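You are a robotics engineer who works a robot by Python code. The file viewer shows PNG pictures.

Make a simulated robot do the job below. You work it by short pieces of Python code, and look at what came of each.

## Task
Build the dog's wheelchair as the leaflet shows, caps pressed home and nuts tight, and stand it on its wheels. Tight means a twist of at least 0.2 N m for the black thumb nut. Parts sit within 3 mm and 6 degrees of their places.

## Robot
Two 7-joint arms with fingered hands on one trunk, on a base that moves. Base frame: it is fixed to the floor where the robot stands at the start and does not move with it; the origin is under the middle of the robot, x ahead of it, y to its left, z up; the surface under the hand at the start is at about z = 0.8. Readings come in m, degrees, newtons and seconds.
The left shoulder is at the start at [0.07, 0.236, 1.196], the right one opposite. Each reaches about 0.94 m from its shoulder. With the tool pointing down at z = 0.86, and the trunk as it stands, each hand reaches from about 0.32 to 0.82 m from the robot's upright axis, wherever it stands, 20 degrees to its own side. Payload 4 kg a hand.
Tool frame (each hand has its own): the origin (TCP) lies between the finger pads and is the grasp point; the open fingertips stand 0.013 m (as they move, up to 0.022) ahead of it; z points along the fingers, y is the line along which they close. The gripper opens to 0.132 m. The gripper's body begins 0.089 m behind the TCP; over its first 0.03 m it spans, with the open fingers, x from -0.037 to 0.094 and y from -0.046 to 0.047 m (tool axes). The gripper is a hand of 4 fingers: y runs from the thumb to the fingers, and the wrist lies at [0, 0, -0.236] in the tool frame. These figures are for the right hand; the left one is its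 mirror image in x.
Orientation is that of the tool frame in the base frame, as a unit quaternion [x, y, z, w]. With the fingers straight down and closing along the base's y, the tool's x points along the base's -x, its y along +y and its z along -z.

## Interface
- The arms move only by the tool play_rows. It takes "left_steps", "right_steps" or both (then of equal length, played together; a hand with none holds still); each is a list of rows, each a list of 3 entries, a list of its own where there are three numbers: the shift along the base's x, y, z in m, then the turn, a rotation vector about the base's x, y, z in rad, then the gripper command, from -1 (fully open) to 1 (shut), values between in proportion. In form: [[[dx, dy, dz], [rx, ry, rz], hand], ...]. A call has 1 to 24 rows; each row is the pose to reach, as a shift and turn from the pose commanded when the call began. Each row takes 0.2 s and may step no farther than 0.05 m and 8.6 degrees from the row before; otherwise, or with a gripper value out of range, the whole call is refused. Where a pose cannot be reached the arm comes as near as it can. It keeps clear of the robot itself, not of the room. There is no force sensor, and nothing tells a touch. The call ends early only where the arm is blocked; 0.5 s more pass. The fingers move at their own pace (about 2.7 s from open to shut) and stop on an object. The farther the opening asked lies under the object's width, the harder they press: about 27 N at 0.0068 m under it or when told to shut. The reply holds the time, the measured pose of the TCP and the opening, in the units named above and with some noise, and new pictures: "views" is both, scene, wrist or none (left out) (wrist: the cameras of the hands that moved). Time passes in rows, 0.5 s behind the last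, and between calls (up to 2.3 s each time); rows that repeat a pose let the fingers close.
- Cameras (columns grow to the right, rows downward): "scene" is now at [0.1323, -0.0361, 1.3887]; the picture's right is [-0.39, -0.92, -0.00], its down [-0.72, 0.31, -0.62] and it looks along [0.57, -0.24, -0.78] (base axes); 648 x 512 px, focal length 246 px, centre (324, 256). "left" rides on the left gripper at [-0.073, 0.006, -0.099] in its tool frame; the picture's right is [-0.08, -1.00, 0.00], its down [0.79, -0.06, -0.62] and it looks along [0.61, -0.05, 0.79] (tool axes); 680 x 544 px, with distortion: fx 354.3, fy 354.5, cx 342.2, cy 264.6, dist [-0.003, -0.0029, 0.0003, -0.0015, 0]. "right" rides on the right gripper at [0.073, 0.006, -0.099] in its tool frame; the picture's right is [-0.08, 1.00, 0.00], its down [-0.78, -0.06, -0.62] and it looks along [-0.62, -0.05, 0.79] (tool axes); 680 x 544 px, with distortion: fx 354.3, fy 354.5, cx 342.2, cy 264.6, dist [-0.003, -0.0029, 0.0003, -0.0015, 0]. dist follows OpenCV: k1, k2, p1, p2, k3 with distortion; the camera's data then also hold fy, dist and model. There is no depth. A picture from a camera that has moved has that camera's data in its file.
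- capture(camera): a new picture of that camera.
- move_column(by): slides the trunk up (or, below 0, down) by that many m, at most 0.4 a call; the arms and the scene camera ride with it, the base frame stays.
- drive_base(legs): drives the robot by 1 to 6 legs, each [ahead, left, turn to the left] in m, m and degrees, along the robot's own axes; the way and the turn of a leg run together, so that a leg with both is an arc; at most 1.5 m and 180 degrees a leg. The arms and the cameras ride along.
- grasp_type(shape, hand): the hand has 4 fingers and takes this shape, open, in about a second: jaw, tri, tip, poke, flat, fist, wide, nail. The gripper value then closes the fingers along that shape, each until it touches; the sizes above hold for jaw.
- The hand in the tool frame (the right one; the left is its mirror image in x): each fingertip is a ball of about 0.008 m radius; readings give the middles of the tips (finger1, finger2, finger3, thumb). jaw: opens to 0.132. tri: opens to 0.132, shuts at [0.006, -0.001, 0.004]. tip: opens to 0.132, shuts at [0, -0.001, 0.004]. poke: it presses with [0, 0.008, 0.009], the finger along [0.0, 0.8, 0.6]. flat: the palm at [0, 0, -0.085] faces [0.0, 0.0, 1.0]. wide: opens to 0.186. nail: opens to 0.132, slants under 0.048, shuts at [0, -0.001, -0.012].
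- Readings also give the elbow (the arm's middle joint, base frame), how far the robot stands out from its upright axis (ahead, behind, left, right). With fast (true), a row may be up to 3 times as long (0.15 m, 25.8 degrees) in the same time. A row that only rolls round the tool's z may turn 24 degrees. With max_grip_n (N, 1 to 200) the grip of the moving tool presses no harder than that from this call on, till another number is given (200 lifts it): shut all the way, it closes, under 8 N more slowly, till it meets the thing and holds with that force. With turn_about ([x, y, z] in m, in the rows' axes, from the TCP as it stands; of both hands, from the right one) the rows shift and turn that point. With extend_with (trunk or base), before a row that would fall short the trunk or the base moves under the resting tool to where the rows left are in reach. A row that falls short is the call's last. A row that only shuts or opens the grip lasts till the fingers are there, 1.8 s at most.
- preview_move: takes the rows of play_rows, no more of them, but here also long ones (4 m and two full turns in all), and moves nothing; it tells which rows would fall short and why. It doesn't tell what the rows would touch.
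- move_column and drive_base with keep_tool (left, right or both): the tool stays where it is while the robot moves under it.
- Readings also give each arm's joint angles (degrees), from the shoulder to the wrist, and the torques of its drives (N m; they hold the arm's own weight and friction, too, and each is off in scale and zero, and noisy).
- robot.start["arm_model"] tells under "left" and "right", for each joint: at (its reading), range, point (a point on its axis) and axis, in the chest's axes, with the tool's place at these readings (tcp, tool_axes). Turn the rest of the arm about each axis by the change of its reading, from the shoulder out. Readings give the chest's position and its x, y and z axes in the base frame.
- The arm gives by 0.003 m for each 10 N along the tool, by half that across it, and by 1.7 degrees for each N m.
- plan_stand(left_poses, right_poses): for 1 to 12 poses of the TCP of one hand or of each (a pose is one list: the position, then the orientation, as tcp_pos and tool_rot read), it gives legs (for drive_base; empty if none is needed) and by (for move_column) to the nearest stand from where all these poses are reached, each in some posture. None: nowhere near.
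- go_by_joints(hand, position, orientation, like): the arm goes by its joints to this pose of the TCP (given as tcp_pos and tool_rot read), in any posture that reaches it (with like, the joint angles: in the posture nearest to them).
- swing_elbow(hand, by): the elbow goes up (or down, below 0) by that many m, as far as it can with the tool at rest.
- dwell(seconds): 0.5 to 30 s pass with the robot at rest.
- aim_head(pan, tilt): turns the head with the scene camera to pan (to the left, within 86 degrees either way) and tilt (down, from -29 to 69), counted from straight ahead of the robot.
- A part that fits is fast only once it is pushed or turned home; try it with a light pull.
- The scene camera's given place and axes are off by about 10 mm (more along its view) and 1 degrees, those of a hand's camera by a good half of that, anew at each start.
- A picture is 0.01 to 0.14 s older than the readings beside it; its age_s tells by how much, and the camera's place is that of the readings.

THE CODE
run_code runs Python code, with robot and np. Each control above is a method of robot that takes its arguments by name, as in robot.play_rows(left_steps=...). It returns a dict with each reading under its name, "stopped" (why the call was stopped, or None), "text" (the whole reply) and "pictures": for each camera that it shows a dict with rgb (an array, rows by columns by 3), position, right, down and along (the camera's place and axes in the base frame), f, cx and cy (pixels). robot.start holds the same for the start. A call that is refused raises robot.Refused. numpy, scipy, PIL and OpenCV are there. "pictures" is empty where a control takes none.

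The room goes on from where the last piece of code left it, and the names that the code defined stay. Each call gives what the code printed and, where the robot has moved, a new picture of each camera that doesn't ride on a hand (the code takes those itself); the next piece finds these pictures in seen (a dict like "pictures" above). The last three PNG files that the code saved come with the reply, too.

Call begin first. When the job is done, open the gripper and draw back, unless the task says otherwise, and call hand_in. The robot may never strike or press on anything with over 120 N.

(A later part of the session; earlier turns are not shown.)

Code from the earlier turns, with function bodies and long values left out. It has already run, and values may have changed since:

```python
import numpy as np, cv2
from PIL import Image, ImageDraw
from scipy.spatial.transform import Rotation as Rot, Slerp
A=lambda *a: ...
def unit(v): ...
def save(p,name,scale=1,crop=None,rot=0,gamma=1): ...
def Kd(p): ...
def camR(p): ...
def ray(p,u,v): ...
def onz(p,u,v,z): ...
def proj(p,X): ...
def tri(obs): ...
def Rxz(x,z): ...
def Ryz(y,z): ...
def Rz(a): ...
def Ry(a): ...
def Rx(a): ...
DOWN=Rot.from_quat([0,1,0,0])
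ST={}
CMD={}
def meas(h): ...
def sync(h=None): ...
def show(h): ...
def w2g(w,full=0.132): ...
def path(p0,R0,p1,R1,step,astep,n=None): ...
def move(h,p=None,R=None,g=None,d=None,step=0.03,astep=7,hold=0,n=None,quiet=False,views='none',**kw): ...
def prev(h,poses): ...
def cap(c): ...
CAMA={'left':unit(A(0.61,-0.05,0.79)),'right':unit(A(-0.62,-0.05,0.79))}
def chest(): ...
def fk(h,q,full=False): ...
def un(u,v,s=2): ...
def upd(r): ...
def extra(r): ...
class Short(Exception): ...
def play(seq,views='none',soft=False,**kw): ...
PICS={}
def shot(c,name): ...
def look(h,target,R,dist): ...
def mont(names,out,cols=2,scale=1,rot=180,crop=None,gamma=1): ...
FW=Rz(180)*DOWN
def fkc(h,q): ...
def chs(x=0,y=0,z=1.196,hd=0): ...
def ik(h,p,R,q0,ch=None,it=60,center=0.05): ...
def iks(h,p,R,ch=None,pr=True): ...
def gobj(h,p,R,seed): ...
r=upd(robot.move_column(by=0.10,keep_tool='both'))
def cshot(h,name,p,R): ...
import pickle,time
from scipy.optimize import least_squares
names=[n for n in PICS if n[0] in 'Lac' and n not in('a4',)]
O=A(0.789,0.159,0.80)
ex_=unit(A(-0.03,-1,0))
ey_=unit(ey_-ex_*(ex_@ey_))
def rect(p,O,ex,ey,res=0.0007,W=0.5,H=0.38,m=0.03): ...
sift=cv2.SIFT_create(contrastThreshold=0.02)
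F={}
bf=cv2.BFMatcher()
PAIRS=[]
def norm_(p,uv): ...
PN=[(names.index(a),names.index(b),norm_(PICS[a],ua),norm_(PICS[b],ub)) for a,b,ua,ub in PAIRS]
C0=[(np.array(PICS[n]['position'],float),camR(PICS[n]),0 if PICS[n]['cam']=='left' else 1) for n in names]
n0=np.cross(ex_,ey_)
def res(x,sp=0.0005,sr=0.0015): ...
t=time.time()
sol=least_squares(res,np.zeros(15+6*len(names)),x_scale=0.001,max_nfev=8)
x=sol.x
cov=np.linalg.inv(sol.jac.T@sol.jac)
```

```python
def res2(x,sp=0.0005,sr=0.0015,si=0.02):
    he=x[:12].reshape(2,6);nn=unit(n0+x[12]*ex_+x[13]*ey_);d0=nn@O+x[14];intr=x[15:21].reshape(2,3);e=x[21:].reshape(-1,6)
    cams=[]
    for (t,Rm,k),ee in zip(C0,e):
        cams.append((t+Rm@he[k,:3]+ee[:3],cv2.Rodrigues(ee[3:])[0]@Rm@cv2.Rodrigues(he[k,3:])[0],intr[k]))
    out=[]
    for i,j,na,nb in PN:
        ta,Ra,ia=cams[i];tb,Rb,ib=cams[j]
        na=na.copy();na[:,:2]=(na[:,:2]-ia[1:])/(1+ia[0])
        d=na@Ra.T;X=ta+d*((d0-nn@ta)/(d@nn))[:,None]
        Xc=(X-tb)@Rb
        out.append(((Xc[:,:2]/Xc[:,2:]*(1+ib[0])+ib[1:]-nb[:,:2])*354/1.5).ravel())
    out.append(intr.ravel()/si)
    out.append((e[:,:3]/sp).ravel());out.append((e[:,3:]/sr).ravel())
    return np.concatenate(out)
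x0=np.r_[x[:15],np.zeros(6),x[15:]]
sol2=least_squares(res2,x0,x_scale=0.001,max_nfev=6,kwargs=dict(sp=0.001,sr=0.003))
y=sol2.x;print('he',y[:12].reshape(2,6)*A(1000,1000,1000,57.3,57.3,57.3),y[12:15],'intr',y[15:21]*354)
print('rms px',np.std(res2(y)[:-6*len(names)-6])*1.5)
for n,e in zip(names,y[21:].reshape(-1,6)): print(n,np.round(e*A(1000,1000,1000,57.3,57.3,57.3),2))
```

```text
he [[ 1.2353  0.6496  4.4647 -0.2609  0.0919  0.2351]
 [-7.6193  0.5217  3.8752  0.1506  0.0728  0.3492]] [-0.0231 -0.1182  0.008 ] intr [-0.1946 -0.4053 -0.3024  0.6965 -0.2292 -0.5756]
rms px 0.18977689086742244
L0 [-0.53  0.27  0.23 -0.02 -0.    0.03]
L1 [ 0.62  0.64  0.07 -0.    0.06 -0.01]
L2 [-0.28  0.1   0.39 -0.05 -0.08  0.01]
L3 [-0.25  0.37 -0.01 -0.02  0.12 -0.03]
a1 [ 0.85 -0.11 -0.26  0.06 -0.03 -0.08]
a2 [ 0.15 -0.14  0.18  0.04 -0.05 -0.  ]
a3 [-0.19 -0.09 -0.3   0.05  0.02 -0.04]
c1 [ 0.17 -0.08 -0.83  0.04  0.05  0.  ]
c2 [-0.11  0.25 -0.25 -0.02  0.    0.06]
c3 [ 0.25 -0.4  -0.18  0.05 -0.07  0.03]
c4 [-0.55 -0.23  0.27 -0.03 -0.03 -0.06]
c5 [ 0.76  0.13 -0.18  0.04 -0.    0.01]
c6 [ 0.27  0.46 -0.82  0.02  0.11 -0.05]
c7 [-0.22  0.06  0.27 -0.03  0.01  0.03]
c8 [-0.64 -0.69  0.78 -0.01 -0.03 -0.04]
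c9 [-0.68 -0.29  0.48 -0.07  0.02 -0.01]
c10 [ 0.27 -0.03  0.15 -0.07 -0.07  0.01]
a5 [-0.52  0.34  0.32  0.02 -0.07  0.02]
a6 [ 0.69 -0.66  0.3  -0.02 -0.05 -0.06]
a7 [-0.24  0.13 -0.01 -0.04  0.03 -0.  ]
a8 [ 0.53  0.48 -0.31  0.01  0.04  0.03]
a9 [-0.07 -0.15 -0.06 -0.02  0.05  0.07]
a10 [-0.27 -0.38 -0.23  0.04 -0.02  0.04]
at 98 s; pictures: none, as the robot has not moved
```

```python
def res3(z):
    return res2(np.r_[z[:15],A(0,-.5,-.5,0,-.5,-.5)/354,z[15:]],sp=0.0005,sr=0.001,si=1e3)
sol3=least_squares(res3,np.r_[y[:15],y[21:]],x_scale=0.001,max_nfev=10)
z=sol3.x;print('he',z[:12].reshape(2,6)*A(1000,1000,1000,57.3,57.3,57.3),z[12:15],sol3.status)
print(np.std(z[15:].reshape(-1,6),0)*A(1000,1000,1000,57.3,57.3,57.3))
HE={'left':z[:6].copy(),'right':z[6:12].copy()}
pickle.dump(HE,open('he.pkl','wb'))
ps=[cap('right') for i in range(6)]
for p in ps: print(p['position'],p['along'],p['age_s'],np.asarray(p['rgb'])[100,300])
for i in range(4):
    upd(robot.dwell(seconds=0.5)); print(ST['time'],ST['right_tcp_pos'],ST['right_tool_rot'],cap('right')['position'])
```

```text
he [[ 1.1731  0.4473  4.2152 -0.2576  0.0909  0.243 ]
 [-7.7032  0.5029  4.5775  0.1427  0.0473  0.3554]] [-0.023  -0.1183  0.0081] 2
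[0.4053 0.3355 0.3934 0.0277 0.0346 0.0289]
[ 0.3708 -0.3461  1.2003] [ 0.6151 -0.0472 -0.787 ] 0.036 [114 117 104]
[ 0.3708 -0.3461  1.2003] [ 0.6151 -0.0472 -0.787 ] 0.036 [100 102  93]
[ 0.3708 -0.3461  1.2003] [ 0.6151 -0.0472 -0.787 ] 0.036 [ 98 100  90]
[ 0.3708 -0.3461  1.2003] [ 0.6151 -0.0472 -0.787 ] 0.036 [105 107  96]
[ 0.3708 -0.3461  1.2003] [ 0.6151 -0.0472 -0.787 ] 0.036 [101 103  93]
[ 0.3708 -0.3461  1.2003] [ 0.6151 -0.0472 -0.787 ] 0.036 [110 112 101]
98.9 [0.4451, -0.3522, 1.1024] [-0.002, 1.0, -0.002, 0.0] [ 0.3707 -0.346   1.2004]
99.4 [0.4451, -0.3523, 1.1023] [-0.002, 1.0, -0.001, 0.0] [ 0.3707 -0.3461  1.2003]
99.9 [0.4452, -0.3524, 1.1023] [-0.002, 1.0, -0.001, 0.0] [ 0.3708 -0.3462  1.2003]
100.4 [0.4452, -0.3524, 1.1023] [-0.002, 1.0, -0.001, 0.0] [ 0.3708 -0.3462  1.2003]
at 100 s; pictures: scene
```

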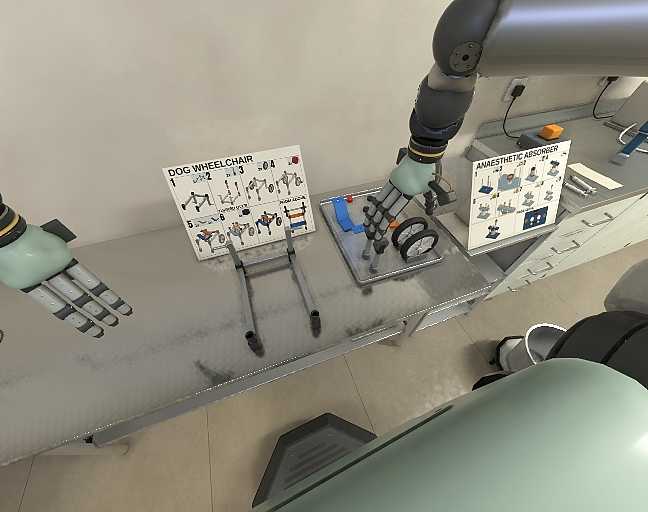

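```python
lib6 = r'''
def fix(p):
    if p.get('fixed') : return p
    q=dict(p);q['fixed']=True;q['raw']=(np.array(p['position'],float),camR(p))
    q['cx']=p['cx']-.5;q['cy']=p['cy']-.5
    if p['cam'] in HE:
        he=HE[p['cam']];Rm=camR(p)
        q['position']=np.array(p['position'])+Rm@he[:3];R2=Rm@cv2.Rodrigues(he[3:])[0]
        q['right'],q['down'],q['along']=R2.T
    return q
def shot(c,name,n=4):
    ps=[cap(c) for i in range(n)]
    p=dict(ps[-1]); p['cam']=c
    p['rgb']=np.mean([np.asarray(x['rgb'],float) for x in ps],0).round().astype(np.uint8)
    if c!='scene': p['tcp']=meas(c); p['tips']=ST[c+'_fingertips']
    p['both']={h:meas(h) for h in ('left','right')}
    PICS[name]=fix(p); return PICS[name]
def circ(c,ax,r,n=40):
    ax=unit(ax);a=unit(np.cross(ax,A(0.3,0.5,0.81)));b=np.cross(ax,a);t=np.linspace(0,2*np.pi,n+1)
    return np.array(c)+r*(np.outer(np.cos(t),a)+np.outer(np.sin(t),b))
def zoom(items,out,half=30,size=340,cols=4,lines=(),gamma=0.8,ticks=True):
    """items: (name, 3D point or 2D pixel). lines: list of Nx3 arrays. Not rotated. Ticks in true pixel coordinates"""
    ims=[]
    for it in items:
        n,X=it[:2];hf=it[2] if len(it)>2 else half
        p=PICS[n];uv=proj(p,X) if len(X)==3 else np.array(X,float)
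        u0,v0=int(round(uv[0]))-hf,int(round(uv[1]))-hf;s=size/(2*hf)
        a=(255*(np.asarray(p['rgb'])/255.)**gamma).astype(np.uint8)
        M=np.array([[s,0,-u0*s],[0,s,-v0*s]])
        im=cv2.warpAffine(a,M,(size,size),flags=cv2.INTER_CUBIC)
        for k,Ls in enumerate(lines):
            Ls=np.atleast_2d(Ls)
            if ((Ls-p['position'])@p['along']).min()<0.01: continue
            q=(np.atleast_2d(proj(p,Ls))-A(u0,v0))*s
            if np.abs(q).max()>2e4: continue
            if len(q)==1: cv2.drawMarker(im,tuple(int(round(x)) for x in q[0]),(255,0,255),cv2.MARKER_CROSS,9,1)
            else: cv2.polylines(im,[np.round(q*16).astype(np.int32)],False,(0,255,0),1,cv2.LINE_AA,4)
        if ticks:
            st=10 if s>=3.5 else (20 if s>=1.8 else 50)
            for u in range((u0//st+1)*st,u0+2*hf,st):
                x=int(round((u-u0)*s));cv2.line(im,(x,0),(x,6),(255,255,0),1);cv2.line(im,(x,size-6),(x,size),(255,255,0),1);cv2.putText(im,str(u),(x-11,17),0,0.35,(255,255,0),1,cv2.LINE_AA)
            for v in range((v0//st+1)*st,v0+2*hf,st):
                x=int(round((v-v0)*s));cv2.line(im,(0,x),(6,x),(255,255,0),1);cv2.line(im,(size-6,x),(size,x),(255,255,0),1);cv2.putText(im,str(v),(8,x+4),0,0.35,(255,255,0),1,cv2.LINE_AA)
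        cv2.putText(im,n,(size-45,size-10),0,0.5,(0,255,255),1,cv2.LINE_AA)
        ims.append(im)
    cols=min(cols,len(ims));rows=(len(ims)+cols-1)//cols
    M=np.zeros((rows*size,cols*size,3),np.uint8)
    for i,im in enumerate(ims): M[(i//cols)*size:(i//cols+1)*size,(i%cols)*size:(i%cols+1)*size]=im
    Image.fromarray(M).save(out)
def T(*obs):
    X,e=tri([(PICS[n],u,v) for n,u,v in obs]);print(np.round(X,4),[list(map(float,x)) for x in e]);return X
def rr(n,u,v,ox=0,oy=0,s=1): return (n,679-(u-ox)/s,543-(v-oy)/s)
'''
open('lib6.py','w').write(lib6); exec(lib6)
for n in PICS: PICS[n]=fix(PICS[n])
sL=T(rr('a2',929,408,680),rr('a3',424,929,0,544),rr('a4',1160,849,680,544))
sR=T(rr('a2',1153,441,680),rr('a4',1130,726,680,544),rr('c10',1198,623,950,380,0.7))
aR=T(rr('c1',497,342),rr('c2',979,423,680),rr('c3',442,1034,0,544),rr('c4',1228,885,680,544))
aL=T(rr('c1',167,346),rr('c3',19,977,0,544),rr('c4',886,989,680,544),rr('a1',222,270))
zoom([(n,sL) for n in('a2','a3','a4','c10')]+[(n,sR) for n in('a2','a4','c10','c9')],'z1.png',lines=[circ(sL,(0,0,1),0.011),circ(sR,(0,0,1),0.011)])
zoom([(n,aR+A(0,0.02,0)) for n in('c1','c2','c3','c7')]+[(n,aL-A(0,0.02,0)) for n in('c4','a5','a9','L0')],'z2.png',half=50,lines=[aR,aL])
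```

```text
[0.4265 0.0411 0.8705] [[-0.0, 1.7], [-1.9, -0.2], [-0.0, -0.9]]
[ 0.4165 -0.1273  0.8734] [[0.5, 1.9], [-1.7, -0.6], [-1.3, 0.9]]
[ 0.6676 -0.1881  0.9366] [[1.7, 1.5], [0.1, -4.4], [1.2, -0.2], [-0.1, 1.5]]
[0.6827 0.0752 0.9388] [[0.9, -2.2], [0.4, -0.5], [2.8, -2.0], [-3.2, 2.6]]
at 100 s; pictures: z1.png, z2.png
```

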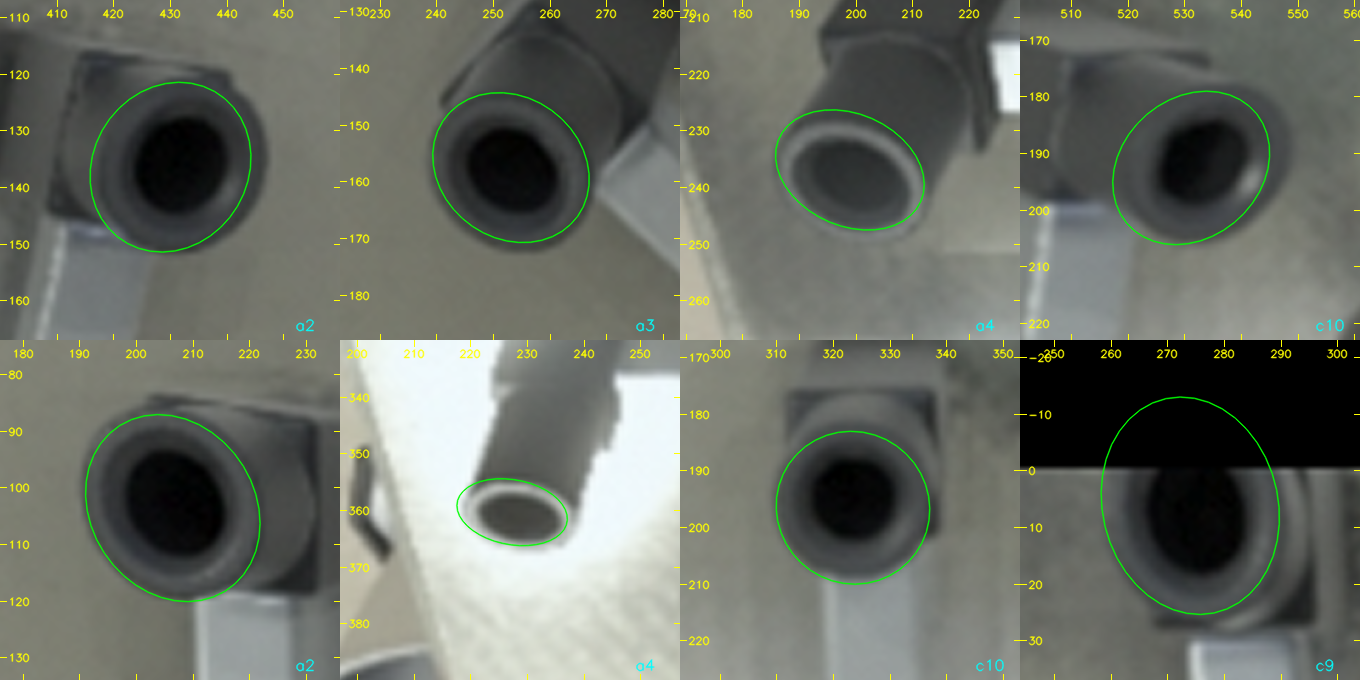

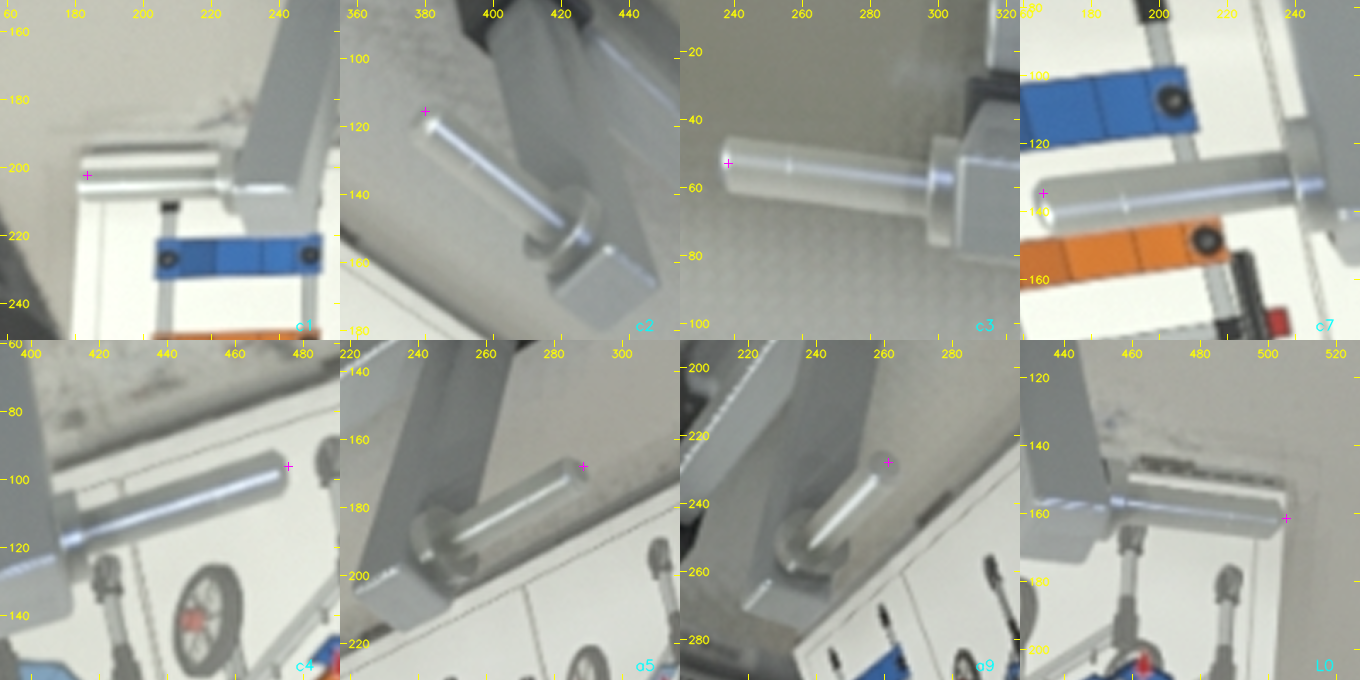

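```python
lib7 = r'''
from scipy.optimize import least_squares
from scipy.ndimage import map_coordinates, gaussian_filter
def e_line(a,b,n=10,vis=True):
    t=np.linspace(0,1,n)[:,None];a=np.array(a,float);b=np.array(b,float)
    return a+(b-a)*t,np.tile(unit(b-a),(n,1)),np.full(n,bool(vis))
def e_tube(C,a,b,u,hw,n=10,hv=None):
    a=np.array(a,float);b=np.array(b,float);u=unit(u);v=np.cross(unit(b-a),u);out=[];hv=hv or hw
    for su in(1,-1):
        for sv in(1,-1):
            o=su*hw*u+sv*hv*v;m=(a+b)/2+o;w=unit(C-m)
            f1=w@(su*u);f2=w@(sv*v)
            out.append(e_line(a+o,b+o,n,(f1>0.15 or f2>0.15) and not(0<f1<0.15) and not (0<f2<0.15)))
    return out
def e_cyl(C,a,b,r,n=8):
    a=np.array(a,float);b=np.array(b,float);d=unit(b-a);w=C-a;w=w-d*(w@d);D=np.linalg.norm(w);w=w/D;s=np.cross(d,w)
    c=min(r/D,0.99);sn=np.sqrt(1-c*c)
    return [e_line(a+r*(c*w+k*sn*s),b+r*(c*w+k*sn*s),n,D>3*r) for k in(1,-1)]
def e_circ(C,c,ax,r,n=20,mode='face'):
    """mode face: all if the face (normal ax) is seen, else near half; near: near half only; far; all"""
    c=np.array(c,float);ax=unit(ax);a=unit(np.cross(ax,A(0.3,0.5,0.81)));b=np.cross(ax,a);t=np.arange(n)*2*np.pi/n
    rad=np.outer(np.cos(t),a)+np.outer(np.sin(t),b);P=c+r*rad;Tg=np.cross(ax,rad)
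    near=((C-P)*rad).sum(1)>0;face=(C-c)@ax>0
    vis={'face':near|face,'near':near,'far':~near,'all':near|True,'faceonly':(near|True)&face,'sil':(~near if face else near)}[mode]
    return [(P,Tg,vis)]
def cat(es): return tuple(np.concatenate([e[i] for e in es]) for i in range(3))
def pj(p,X):
    Xc=(X-p['position'])@p['_R'];x=Xc[:,0]/Xc[:,2];y=Xc[:,1]/Xc[:,2];d=p.get('dist',np.zeros(5));r2=x*x+y*y;k=1+d[0]*r2+d[1]*r2*r2
    return np.c_[p['f']*(x*k+2*d[2]*x*y+d[3]*(r2+2*x*x))+p['cx'],p.get('fy',p['f'])*(y*k+d[2]*(r2+2*y*y)+2*d[3]*x*y)+p['cy']]
def prep(p):
    p['_R']=camR(p)
    if '_g' not in p: p['_g']=[gaussian_filter(np.sqrt(np.asarray(p['rgb'],float)[...,k]*255),0.6) for k in range(3)]
def efit(model,par,free,names,ranges=(5,3,2,1.5),mask=None,thr=2.0,pr=True,prior=None):
    par=dict(par);par0=dict(par)
    for rg in ranges:
        obs=[]
        for n in names:
            p=PICS[n];prep(p);P,Tg,vis=cat(model(par,p['position']))
            uv=pj(p,P);t=pj(p,P+Tg*1e-4)-uv;t/=np.linalg.norm(t,axis=1)[:,None]+1e-12;nr=np.c_[-t[:,1],t[:,0]]
            H,W=p['_g'][0].shape
            ok=vis&(uv[:,0]>6)&(uv[:,0]<W-7)&(uv[:,1]>6)&(uv[:,1]<H-7)&((P-p['position'])@p['along']>0.02)
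            if mask is not None: ok&=mask(p,uv,P)
            idx=np.where(ok)[0]
            if not len(idx): continue
            s=np.arange(-rg-0.5,rg+0.51,0.25);G=0
            for g in p['_g']:
                pr_=0
                for o in(-1,0,1):
                    q=uv[idx,None]+nr[idx,None]*s[None,:,None]+t[idx,None]*o
                    pr_=pr_+map_coordinates(g,[q[...,1],q[...,0]],order=1,mode='nearest')/3
                G=G+(pr_[:,4:]-pr_[:,:-4])**2/3
            G=np.sqrt(G);sc=s[2:-2]
            k=(G*np.exp(-0.5*(sc/(rg*1.0))**2)).argmax(1);ar=np.arange(len(k))
            for _ in range(3):
                kk=np.clip(k,1,len(sc)-2);k=kk+np.stack([G[ar,kk-1],G[ar,kk],G[ar,kk+1]]).argmax(0)-1
            good=(k>0)&(k<len(sc)-1)&(G[ar,k]>thr)
            kk=np.clip(k,1,len(sc)-2);den=G[ar,kk-1]-2*G[ar,kk]+G[ar,kk+1]
            off=sc[kk]+0.25*np.clip(0.5*(G[ar,kk-1]-G[ar,kk+1])/np.where(np.abs(den)<1e-9,-1e-9,den),-1,1)
            idx2=idx[good];obs.append((p,idx2,uv[idx2]+nr[idx2]*off[good,None],nr[idx2]))
        def f(x):
            q=dict(par);q.update(zip(free,x));out=[]
            for p,idx,tg,nr in obs:
                P=cat(model(q,p['position']))[0][idx];out.append(((pj(p,P)-tg)*nr).sum(1))
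            if prior: out.append(np.array([(q[k]-par0[k])/s for k,s in prior.items()]))
            return np.concatenate(out)
        sol=least_squares(f,[par[k] for k in free],loss='soft_l1',f_scale=0.5,x_scale='jac',diff_step=None,max_nfev=12)
        par.update(zip(free,sol.x))
    if pr: print('n',len(sol.fun),'mad px',round(float(np.median(np.abs(sol.fun))),2),{k:round(float(par[k]),4) for k in free})
    return par
def draw(model,par,items,out,**kw):
    ims=[];size=kw.get('size',340);cols=kw.pop('cols',4)
    for it in items:
        p=PICS[it[0]];ls=[]
        for P,Tg,vis in model(par,p['position']):
            for a,t in zip(P[vis],Tg[vis]): ls.append(np.array([a-t*0.0006,a+t*0.0006]))
        zoom([it],'_t.png',lines=ls,**kw);ims.append(np.array(Image.open('_t.png')))
    import os;os.remove('_t.png')
    cols=min(cols,len(ims));rows=(len(ims)+cols-1)//cols
    M=np.zeros((rows*size,cols*size,3),np.uint8)
    for i,im in enumerate(ims): M[(i//cols)*size:(i//cols+1)*size,(i%cols)*size:(i%cols+1)*size]=im
    Image.fromarray(M).save(out)
def fpose(q): return A(q['x'],q['y'],q['z']),Rot.from_euler('xyz',[q['rx'],q['ry'],q['yaw']],degrees=True).as_matrix()
def FP(q,*v):
    o,M=fpose(q);return o+M@A(*v)
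def frame_model(q,C):
    # origin: middle of the cross bar's axis; x towards the rear, z towards the wheels
    o,M=fpose(q);P=lambda *v:o+M@A(*v);X,Y,Z=M.T;W=q['W'];L=q['L'];h=q['h'];es=[]
    es+=e_tube(C,P(0,-W+.02,0),P(0,W-.02,0),Z,h,12)
    for s in(1,-1):
        es+=e_tube(C,P(-0.025,s*W,0),P(-L+0.025,s*W,0),Z,h,20)
        es+=e_tube(C,P(0,s*W,0.025),P(0,s*W,q['Ha']-0.012),X,h,10)
        if q.get('axles',1):
            es+=e_cyl(C,P(0,s*(W+0.018),q['Ha']),P(0,s*(W+q['La']-0.003),q['Ha']),q['ra'],8)
            es+=e_circ(C,P(0,s*(W+q['La']),q['Ha']),s*Y,q['ra']*0.85,12,'sil')
        if q.get('sockets',1):
            es+=e_circ(C,P(-L,s*W,q['Hs']),Z,q['rs'],30,'far')
            es+=e_cyl(C,P(-L,s*W,q['Hs']-0.015),P(-L,s*W,q['Hs']-0.002),q['rs'],4)
    return es
def fingermask(p,uv,P):
    u,v=uv.T
    if p['cam']=='left': return ~(((u<165)&(v>130))|((u>520)&(v>225))|((u>470)&(v>380))|((u<200)&(v>400)))
    if p['cam']=='right': return ~(((u>535)&(v>130))|((u<190)&(v>225))|((u<240)&(v>380)))
    return u>-1e9
'''
open('lib7.py','w').write(lib7); exec(lib7)
FR=dict(x=0.675,y=-0.0565,z=0.833,rx=0,ry=0,yaw=-3.3,W=0.085,L=0.254,h=0.008,Ha=0.104,La=0.048,ra=0.004,Hs=0.040,rs=0.0115)
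fn=['a1','a2','a3','a4','a5','a6','a7','a9','c1','c2','c3','c4','c5','c6','c7','c8','c9','c10','L0']
t=time.time()
FR=efit(frame_model,FR,['x','y','z','yaw','W','L','h','Ha','La','ra','Hs','rs'],fn,mask=fingermask);print(time.time()-t)
draw(frame_model,FR,[(n,FP(FR,-0.1,0,0.04),190) for n in('a2','a4','c10','c2')],'z1.png',size=680,cols=2)
```

```text
n 2571 mad px 0.44 {'x': 0.6758, 'y': -0.0576, 'z': 0.8337, 'yaw': -3.2832, 'W': 0.085, 'L': 0.2555, 'h': 0.0074, 'Ha': 0.1047, 'La': 0.0462, 'ra': 0.0037, 'Hs': 0.0366, 'rs': 0.012}
29.593159198760986
at 100 s; pictures: z1.png
```

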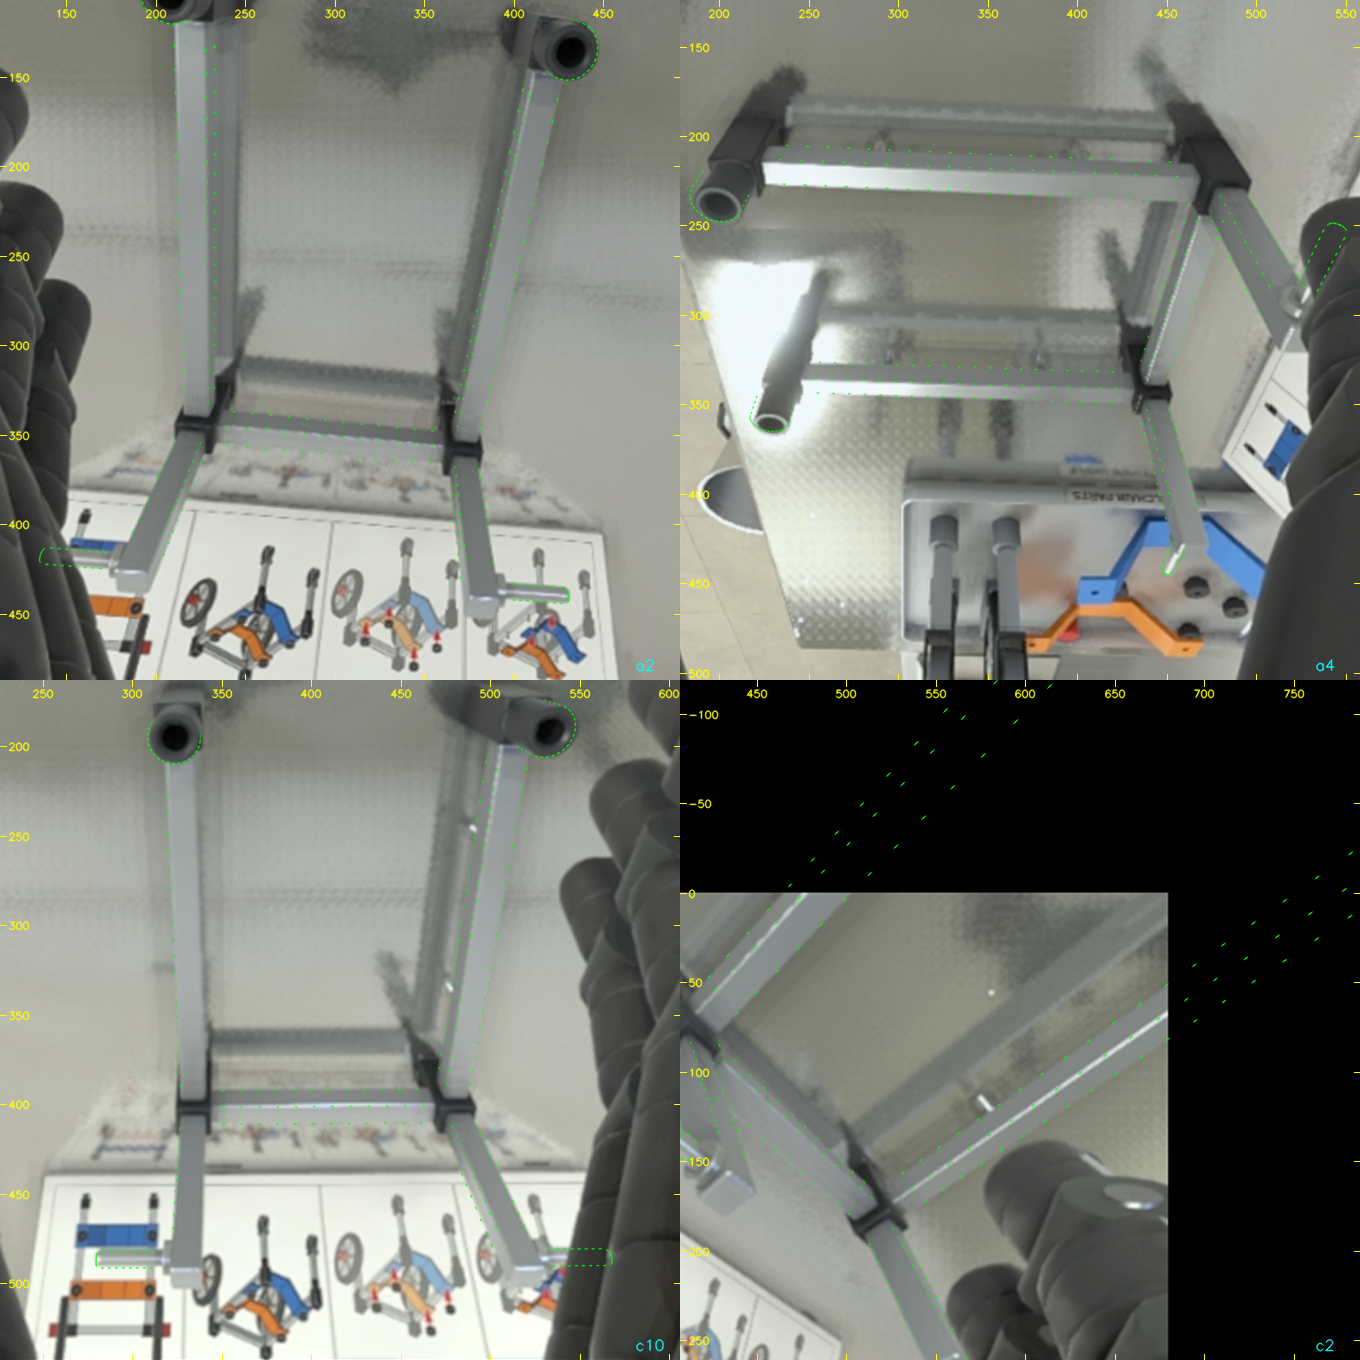

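```python
c1=T(rr('b1',162,325),rr('b2',818,405,680),rr('b3',379,943,0,544),rr('b4',914,862,680,544))
c2=T(rr('b1',135,408),rr('b3',470,1018,0,544),rr('b4',994,874,680,544))
h1=T(rr('b1',211,388),rr('b2',878,435,680),rr('b3',368,996,0,544),rr('b4',940,926,680,544))
h2=T(rr('b1',197,452),rr('b2',874,512,680),rr('b3',426,1045,0,544),rr('b4',1000,938,680,544))
cshot('right','d1',A(0.47,-0.37,1.02),Ry(-12)*DOWN)
cshot('right','d2',A(0.55,-0.27,1.01),Rz(-90)*Ry(-15)*DOWN)
cshot('right','d3',A(0.50,-0.30,1.02),Rz(-50)*Ry(-10)*DOWN)
cshot('right','d4',A(0.50,-0.50,1.03),Rz(20)*Ry(-10)*DOWN)
mont(['d1','d2','d3','d4'],'m.png')
```

```text
[ 0.5749 -0.379   0.9373] [[0.0, -1.2], [-0.7, 2.1], [0.6, -3.1], [-0.0, 2.3]]
[ 0.5148 -0.3741  0.936 ] [[0.3, -0.5], [1.8, -0.2], [-0.7, 1.0]]
[ 0.5754 -0.3783  0.8138] [[1.8, 0.9], [-1.4, -0.9], [2.2, 1.8], [-2.5, -0.0]]
[ 0.5156 -0.3755  0.806 ] [[-2.9, -0.4], [3.9, -0.2], [2.1, 0.8], [-1.6, 0.9]]
right p [ 0.4699 -0.3711  1.0207] err mm [-0.1 -1.1  0.7] rot err [ 0.2 -0.1  0.1] w 0.132 q [132.6, 69.7, -133.7, 123.3, -72.0, 0.6, 49.7] stop None
right p [ 0.5489 -0.2709  1.0091] err mm [-1.1 -0.9 -0.9] rot err [-0.3 -0.  -0.1] w 0.132 q [117.4, 28.1, -129.0, 98.3, -76.1, 13.5, 152.8] stop None
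right p [ 0.4988 -0.3013  1.0207] err mm [-1.2 -1.3  0.7] rot err [-0.2 -0.3  0.3] w 0.132 q [127.5, 44.6, -133.5, 118.0, -69.1, 6.2, 115.9] stop None
right p [ 0.4984 -0.4996  1.0316] err mm [-1.6  0.4  1.6] rot err [ 0.3 -0.3  0.1] w 0.132 q [132.5, 76.2, -132.8, 98.5, -76.8, 9.1, 0.4] stop None
at 112 s; pictures: scene, m.png
```

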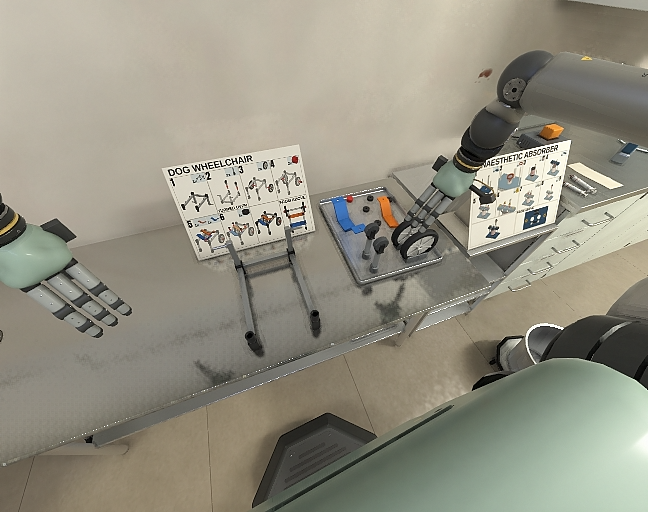

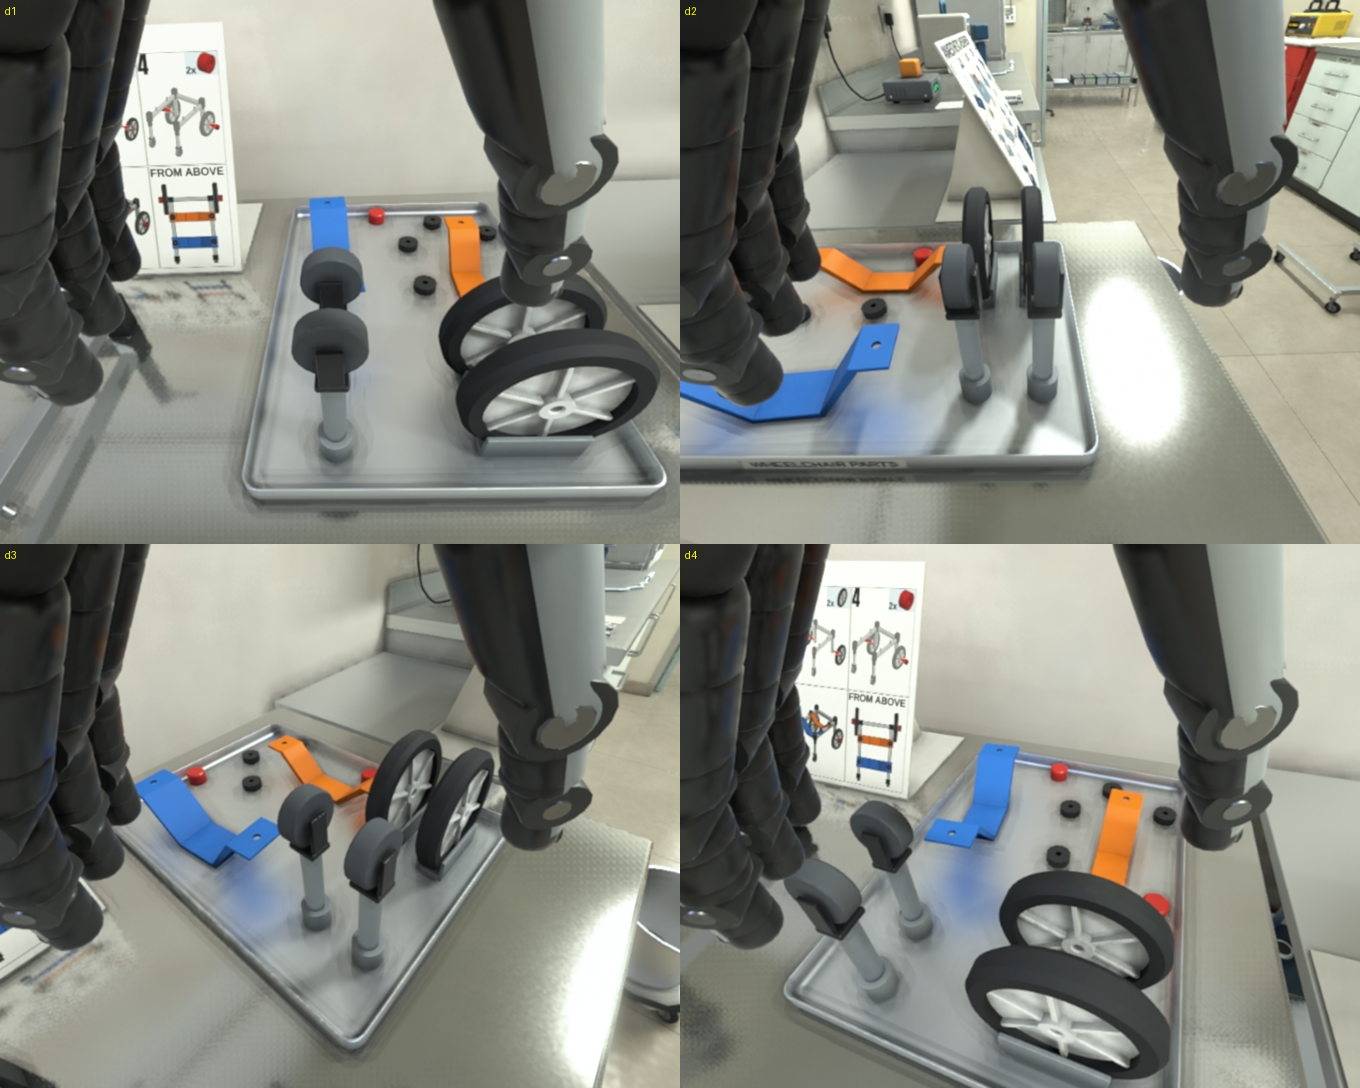

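```python
lib8 = r'''
def caster_model(q,C):
    # origin at the small wheel's centre; local x = wheel axis; z up (stem below)
    o,M=fpose(q);P=lambda *v:o+M@A(*v);X,Y,Z=M.T;es=[]
    es+=e_cyl(C,P(0,0,-q.get('s0',0.05)),P(0,0,-q.get('s1',0.10)),q['rt'],14)
    for s in(1,-1):
        Pp,Tg,vis=e_circ(C,P(s*q['hw'],0,0),s*X,q['rw'],48,'sil')[0]
        es.append((Pp,Tg,vis&((Pp-o)@Z>-0.010)))
    return es
def wheel_model(q,C):
    o,M=fpose(q);P=lambda *v:o+M@A(*v);X,Y,Z=M.T;es=[]
    s=1 if (C-o)@X>0 else -1
    face=abs(unit(C-o)@X)>0.3
    for k in(1,-1):
        Pp,Tg,vis=e_circ(C,P(k*q['hw'],0,0),k*X,q['R'],90,'sil')[0]
        es.append((Pp,Tg,vis&((Pp-o)@Z>q.get('zmin',-0.04))))
    Pp,Tg,vis=e_circ(C,P(s*q['hi'],0,0),s*X,q['ri'],60,'near')[0]
    es.append((Pp,Tg,vis&face&((Pp-o)@Z>q.get('zmin',-0.04))))
    return es
'''
open('lib8.py','w').write(lib8); exec(lib8)
CA=[]
for c in(c2,c1):
    q=dict(x=c[0],y=c[1],z=0.931,rx=0,ry=0,yaw=-3,rt=0.008,hw=0.008,rw=0.022)
    q=efit(caster_model,q,['x','y','z','yaw','rt','hw','rw','rx','ry'],['d1','d2','d3','d4','b1','b2','b3','b4'],mask=fingermask,ranges=(6,4,2,1.5));CA.append(q)
draw(caster_model,CA[0],[(n,FP(CA[0],0,0,-0.05),95) for n in('d1','d2','d3','d4')],'z1.png',size=680,cols=2)
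w2=T(rr('d1',556,410),rr('d4',1054,1030,680,544),rr('b1',369,437))
w1=T(rr('b1',363,371),rr('d4',1076,947,680,544),rr('d3',413,790,0,544))
```

```text
n 388 mad px 0.43 {'x': 0.5156, 'y': -0.3751, 'z': 0.9368, 'yaw': -4.6404, 'rt': 0.0089, 'hw': 0.0079, 'rw': 0.0214, 'rx': 0.1703, 'ry': -0.2378}
n 358 mad px 0.51 {'x': 0.5756, 'y': -0.3795, 'z': 0.937, 'yaw': -5.1331, 'rt': 0.0089, 'hw': 0.0076, 'rw': 0.0217, 'rx': 0.139, 'ry': -0.0121}
[ 0.4997 -0.5291  0.8672] [[1.9, 2.5], [-1.5, -0.4], [0.2, -2.5]]
[ 0.5561 -0.5321  0.8732] [[-0.8, 1.9], [1.3, 0.1], [-1.1, -0.9]]
at 112 s; pictures: z1.png
```

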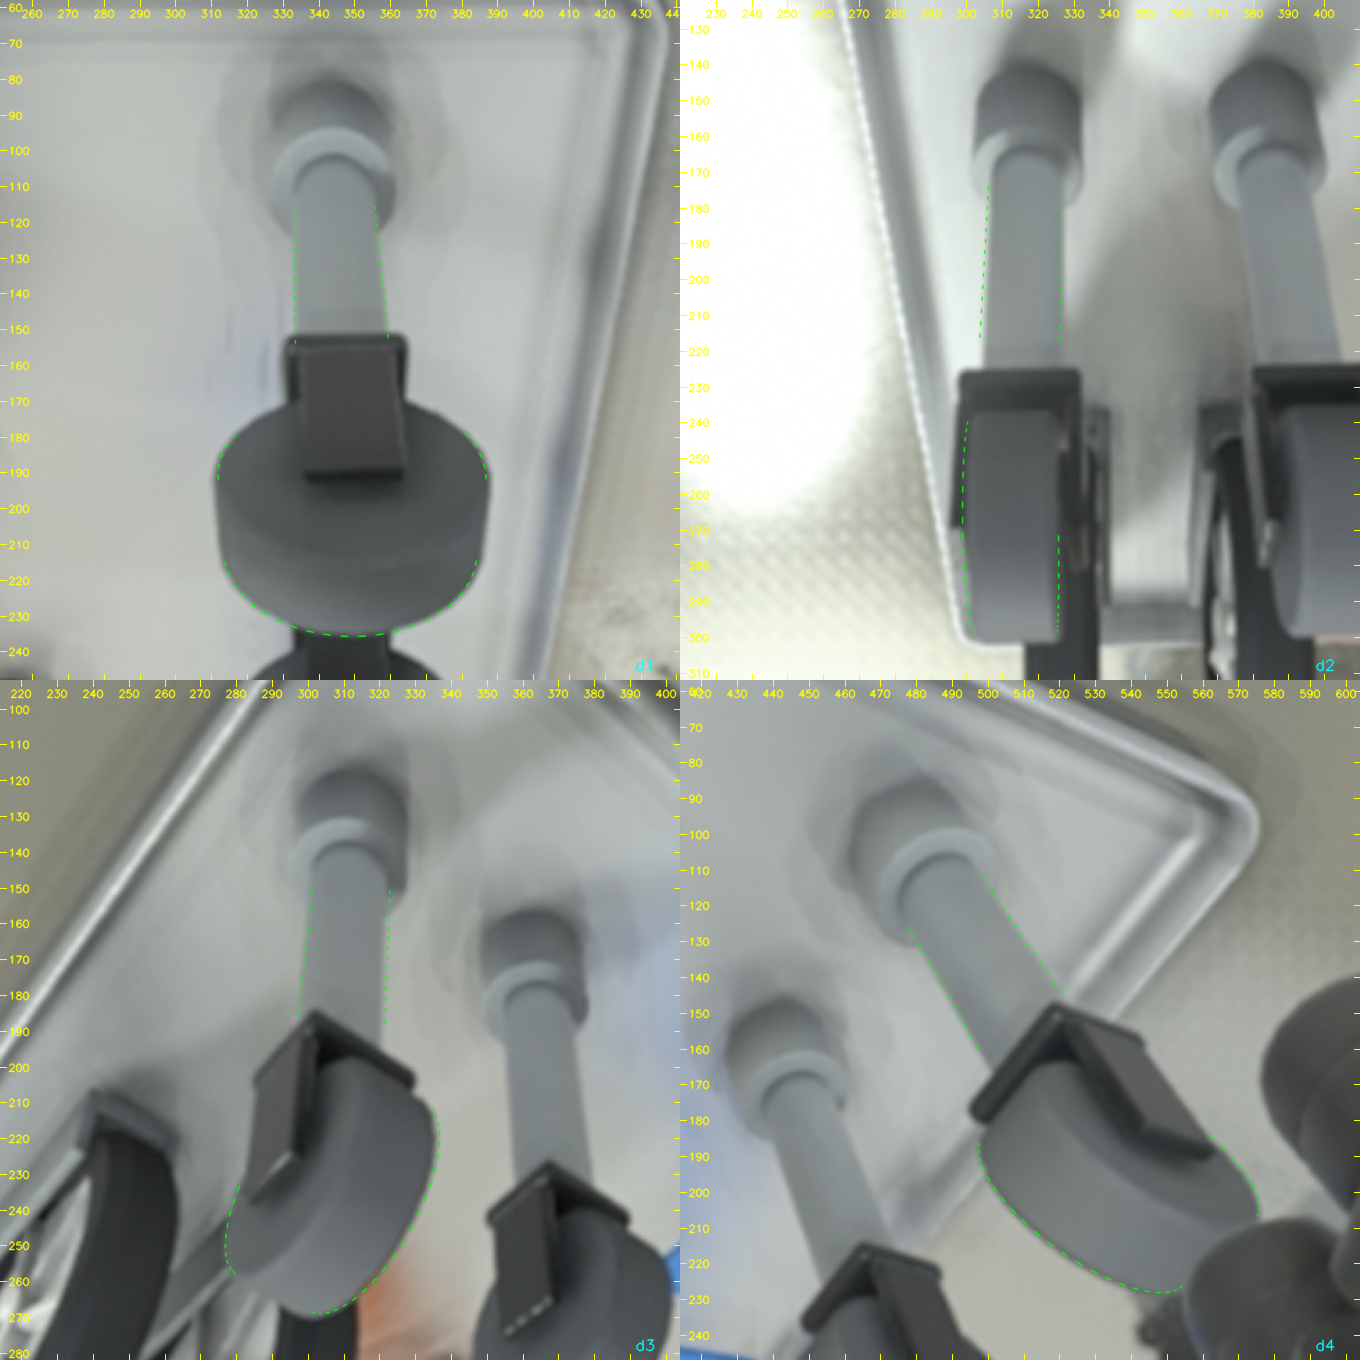

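```python
lib9 = r'''
def fine(h,p,R=None,tol=0.0004,rtol=0.25,it=4,quiet=False,**kw):
    p=np.array(p,float)
    for i in range(it):
        m,Rm=meas(h);e=p-m;dR=(R*Rm.inv()) if R is not None else Rot.identity()
        if np.linalg.norm(e)<tol and np.degrees(dR.magnitude())<rtol: break
        c,Rc=CMD[h];move(h,p=c+e,R=dR*Rc,hold=1,quiet=True,**kw)
    m,Rm=meas(h)
    CMD[h]=(p.copy(),R if R is not None else CMD[h][1])
    if not quiet: print('fine',h,m,'err',np.round((m-p)*1000,1),np.round((Rm*CMD[h][1].inv()).as_rotvec(degrees=True),1),'it',i,'w',ST[h+'_gripper_width'])
def goto(h,p,R=None,g=None,**kw):
    R=CMD[h][1] if R is None else R
    move(h,p=p,R=R,g=g,quiet=True,hold=1,**kw);fine(h,p,R)
def grip(h,g,n=3,**kw):
    p,R=CMD[h];r=play({h:[(p,R,g)]*n},**kw);print('grip',h,ST[h+'_gripper_width'],ST[h+'_fingertips'],ST[h+'_tcp_pos']);return r
def lookR(h,dirv,up=(0,0,1)):
    """tool orientation whose camera looks along dirv, fingers in the vertical plane below the view"""
    a=CAMA[h];zt=A(0,0,1);d=unit(dirv)
    def fr(a,b):
        b=unit(b-a*(a@b));return np.array([a,b,np.cross(a,b)]).T
    return Rot.from_matrix(fr(d,-np.array(up,float))@fr(a,zt).T)
'''
open('lib9.py','w').write(lib9); exec(lib9)
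RP=Rz(85.2)*DOWN
cp=FP(CA[0],0,0,0)
goto('right',cp+A(0,0,0.07),RP,g=w2g(0.042))
grip('right',w2g(0.042))
Rl=lookR('left',A(0.05,-1,-0.35)); pl=look('left',cp+A(0,0,0.06),Rl,0.33); print(pl); iks('left',pl,Rl)
shot('right','e1'); mont(['e1'],'m.png',1,1.5)
```

```text
fine right [ 0.5149 -0.3754  1.0072] err [-0.7 -0.3  0.4] [ 0.1  0.2 -0.1] it 3 w 0.0425
grip right 0.0425 [[0.0228, 0.0287, 0.0048], [-0.0002, 0.0292, 0.0052], [-0.0232, 0.0295, 0.0054], [0.0001, -0.0312, 0.0041]] [0.515, -0.3754, 1.0073]
[ 0.5058 -0.1791  1.0625]
   cur [ 97.   9. -94.  92. -53.   9.  -5.] margin 31 elbow [0.42 0.26 1.34]
at 117 s; pictures: scene, m.png
```

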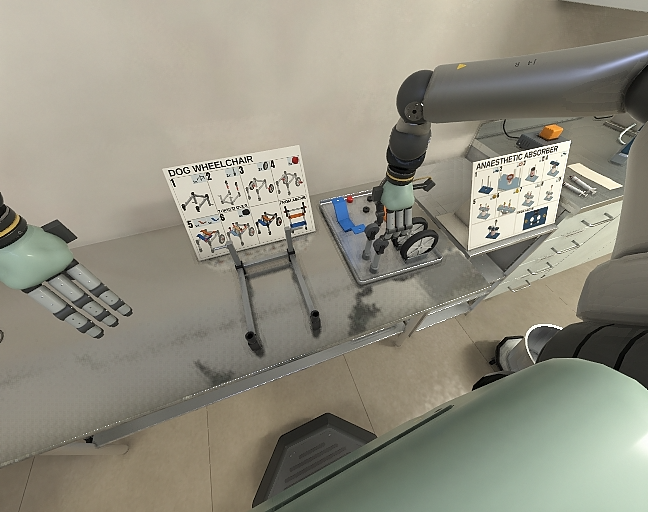

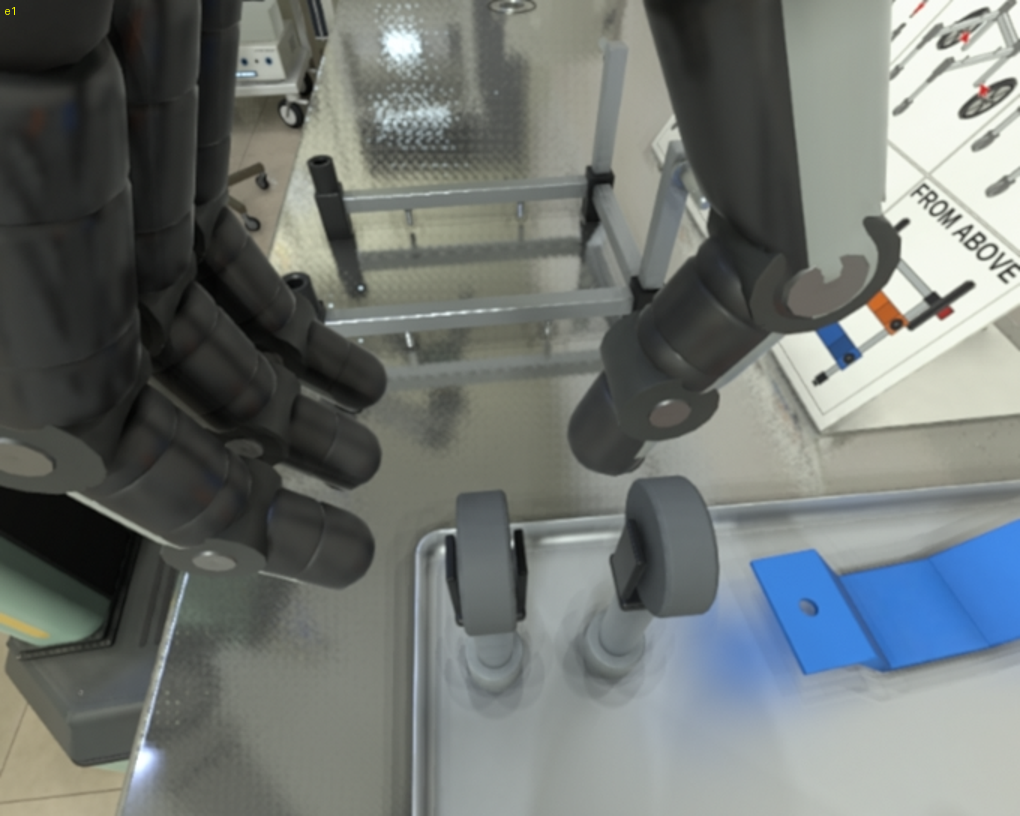

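```python
move('left',p=pl+A(0,0.03,0),R=Rl,hold=1)
shot('left','e2'); mont(['e2'],'m.png',1,2)
p=PICS['e2'];m,Rm=meas('right')
g=[]
for yy in np.arange(-0.08,0.081,0.02): g.append(np.array([m+Rm.apply(A(0,yy,zz)) for zz in(0.02,-0.14)]))
for zz in np.arange(-0.14,0.021,0.02): g.append(np.array([m+Rm.apply(A(0,yy,zz)) for yy in(-0.08,0.08)]))
zoom([('e2',m+A(0,0,0.03),130)],'z1.png',size=900,lines=g,ticks=False)
```

```text
left p [ 0.4999 -0.1507  1.0581] err mm [-5.9 -1.6 -4.4] rot err [ 0.3  0.2 -0.2] w 0.1319 q [109.1, 12.7, -109.7, 99.9, -37.9, 13.7, 3.3] stop None
at 120 s; pictures: scene, m.png, z1.png
```

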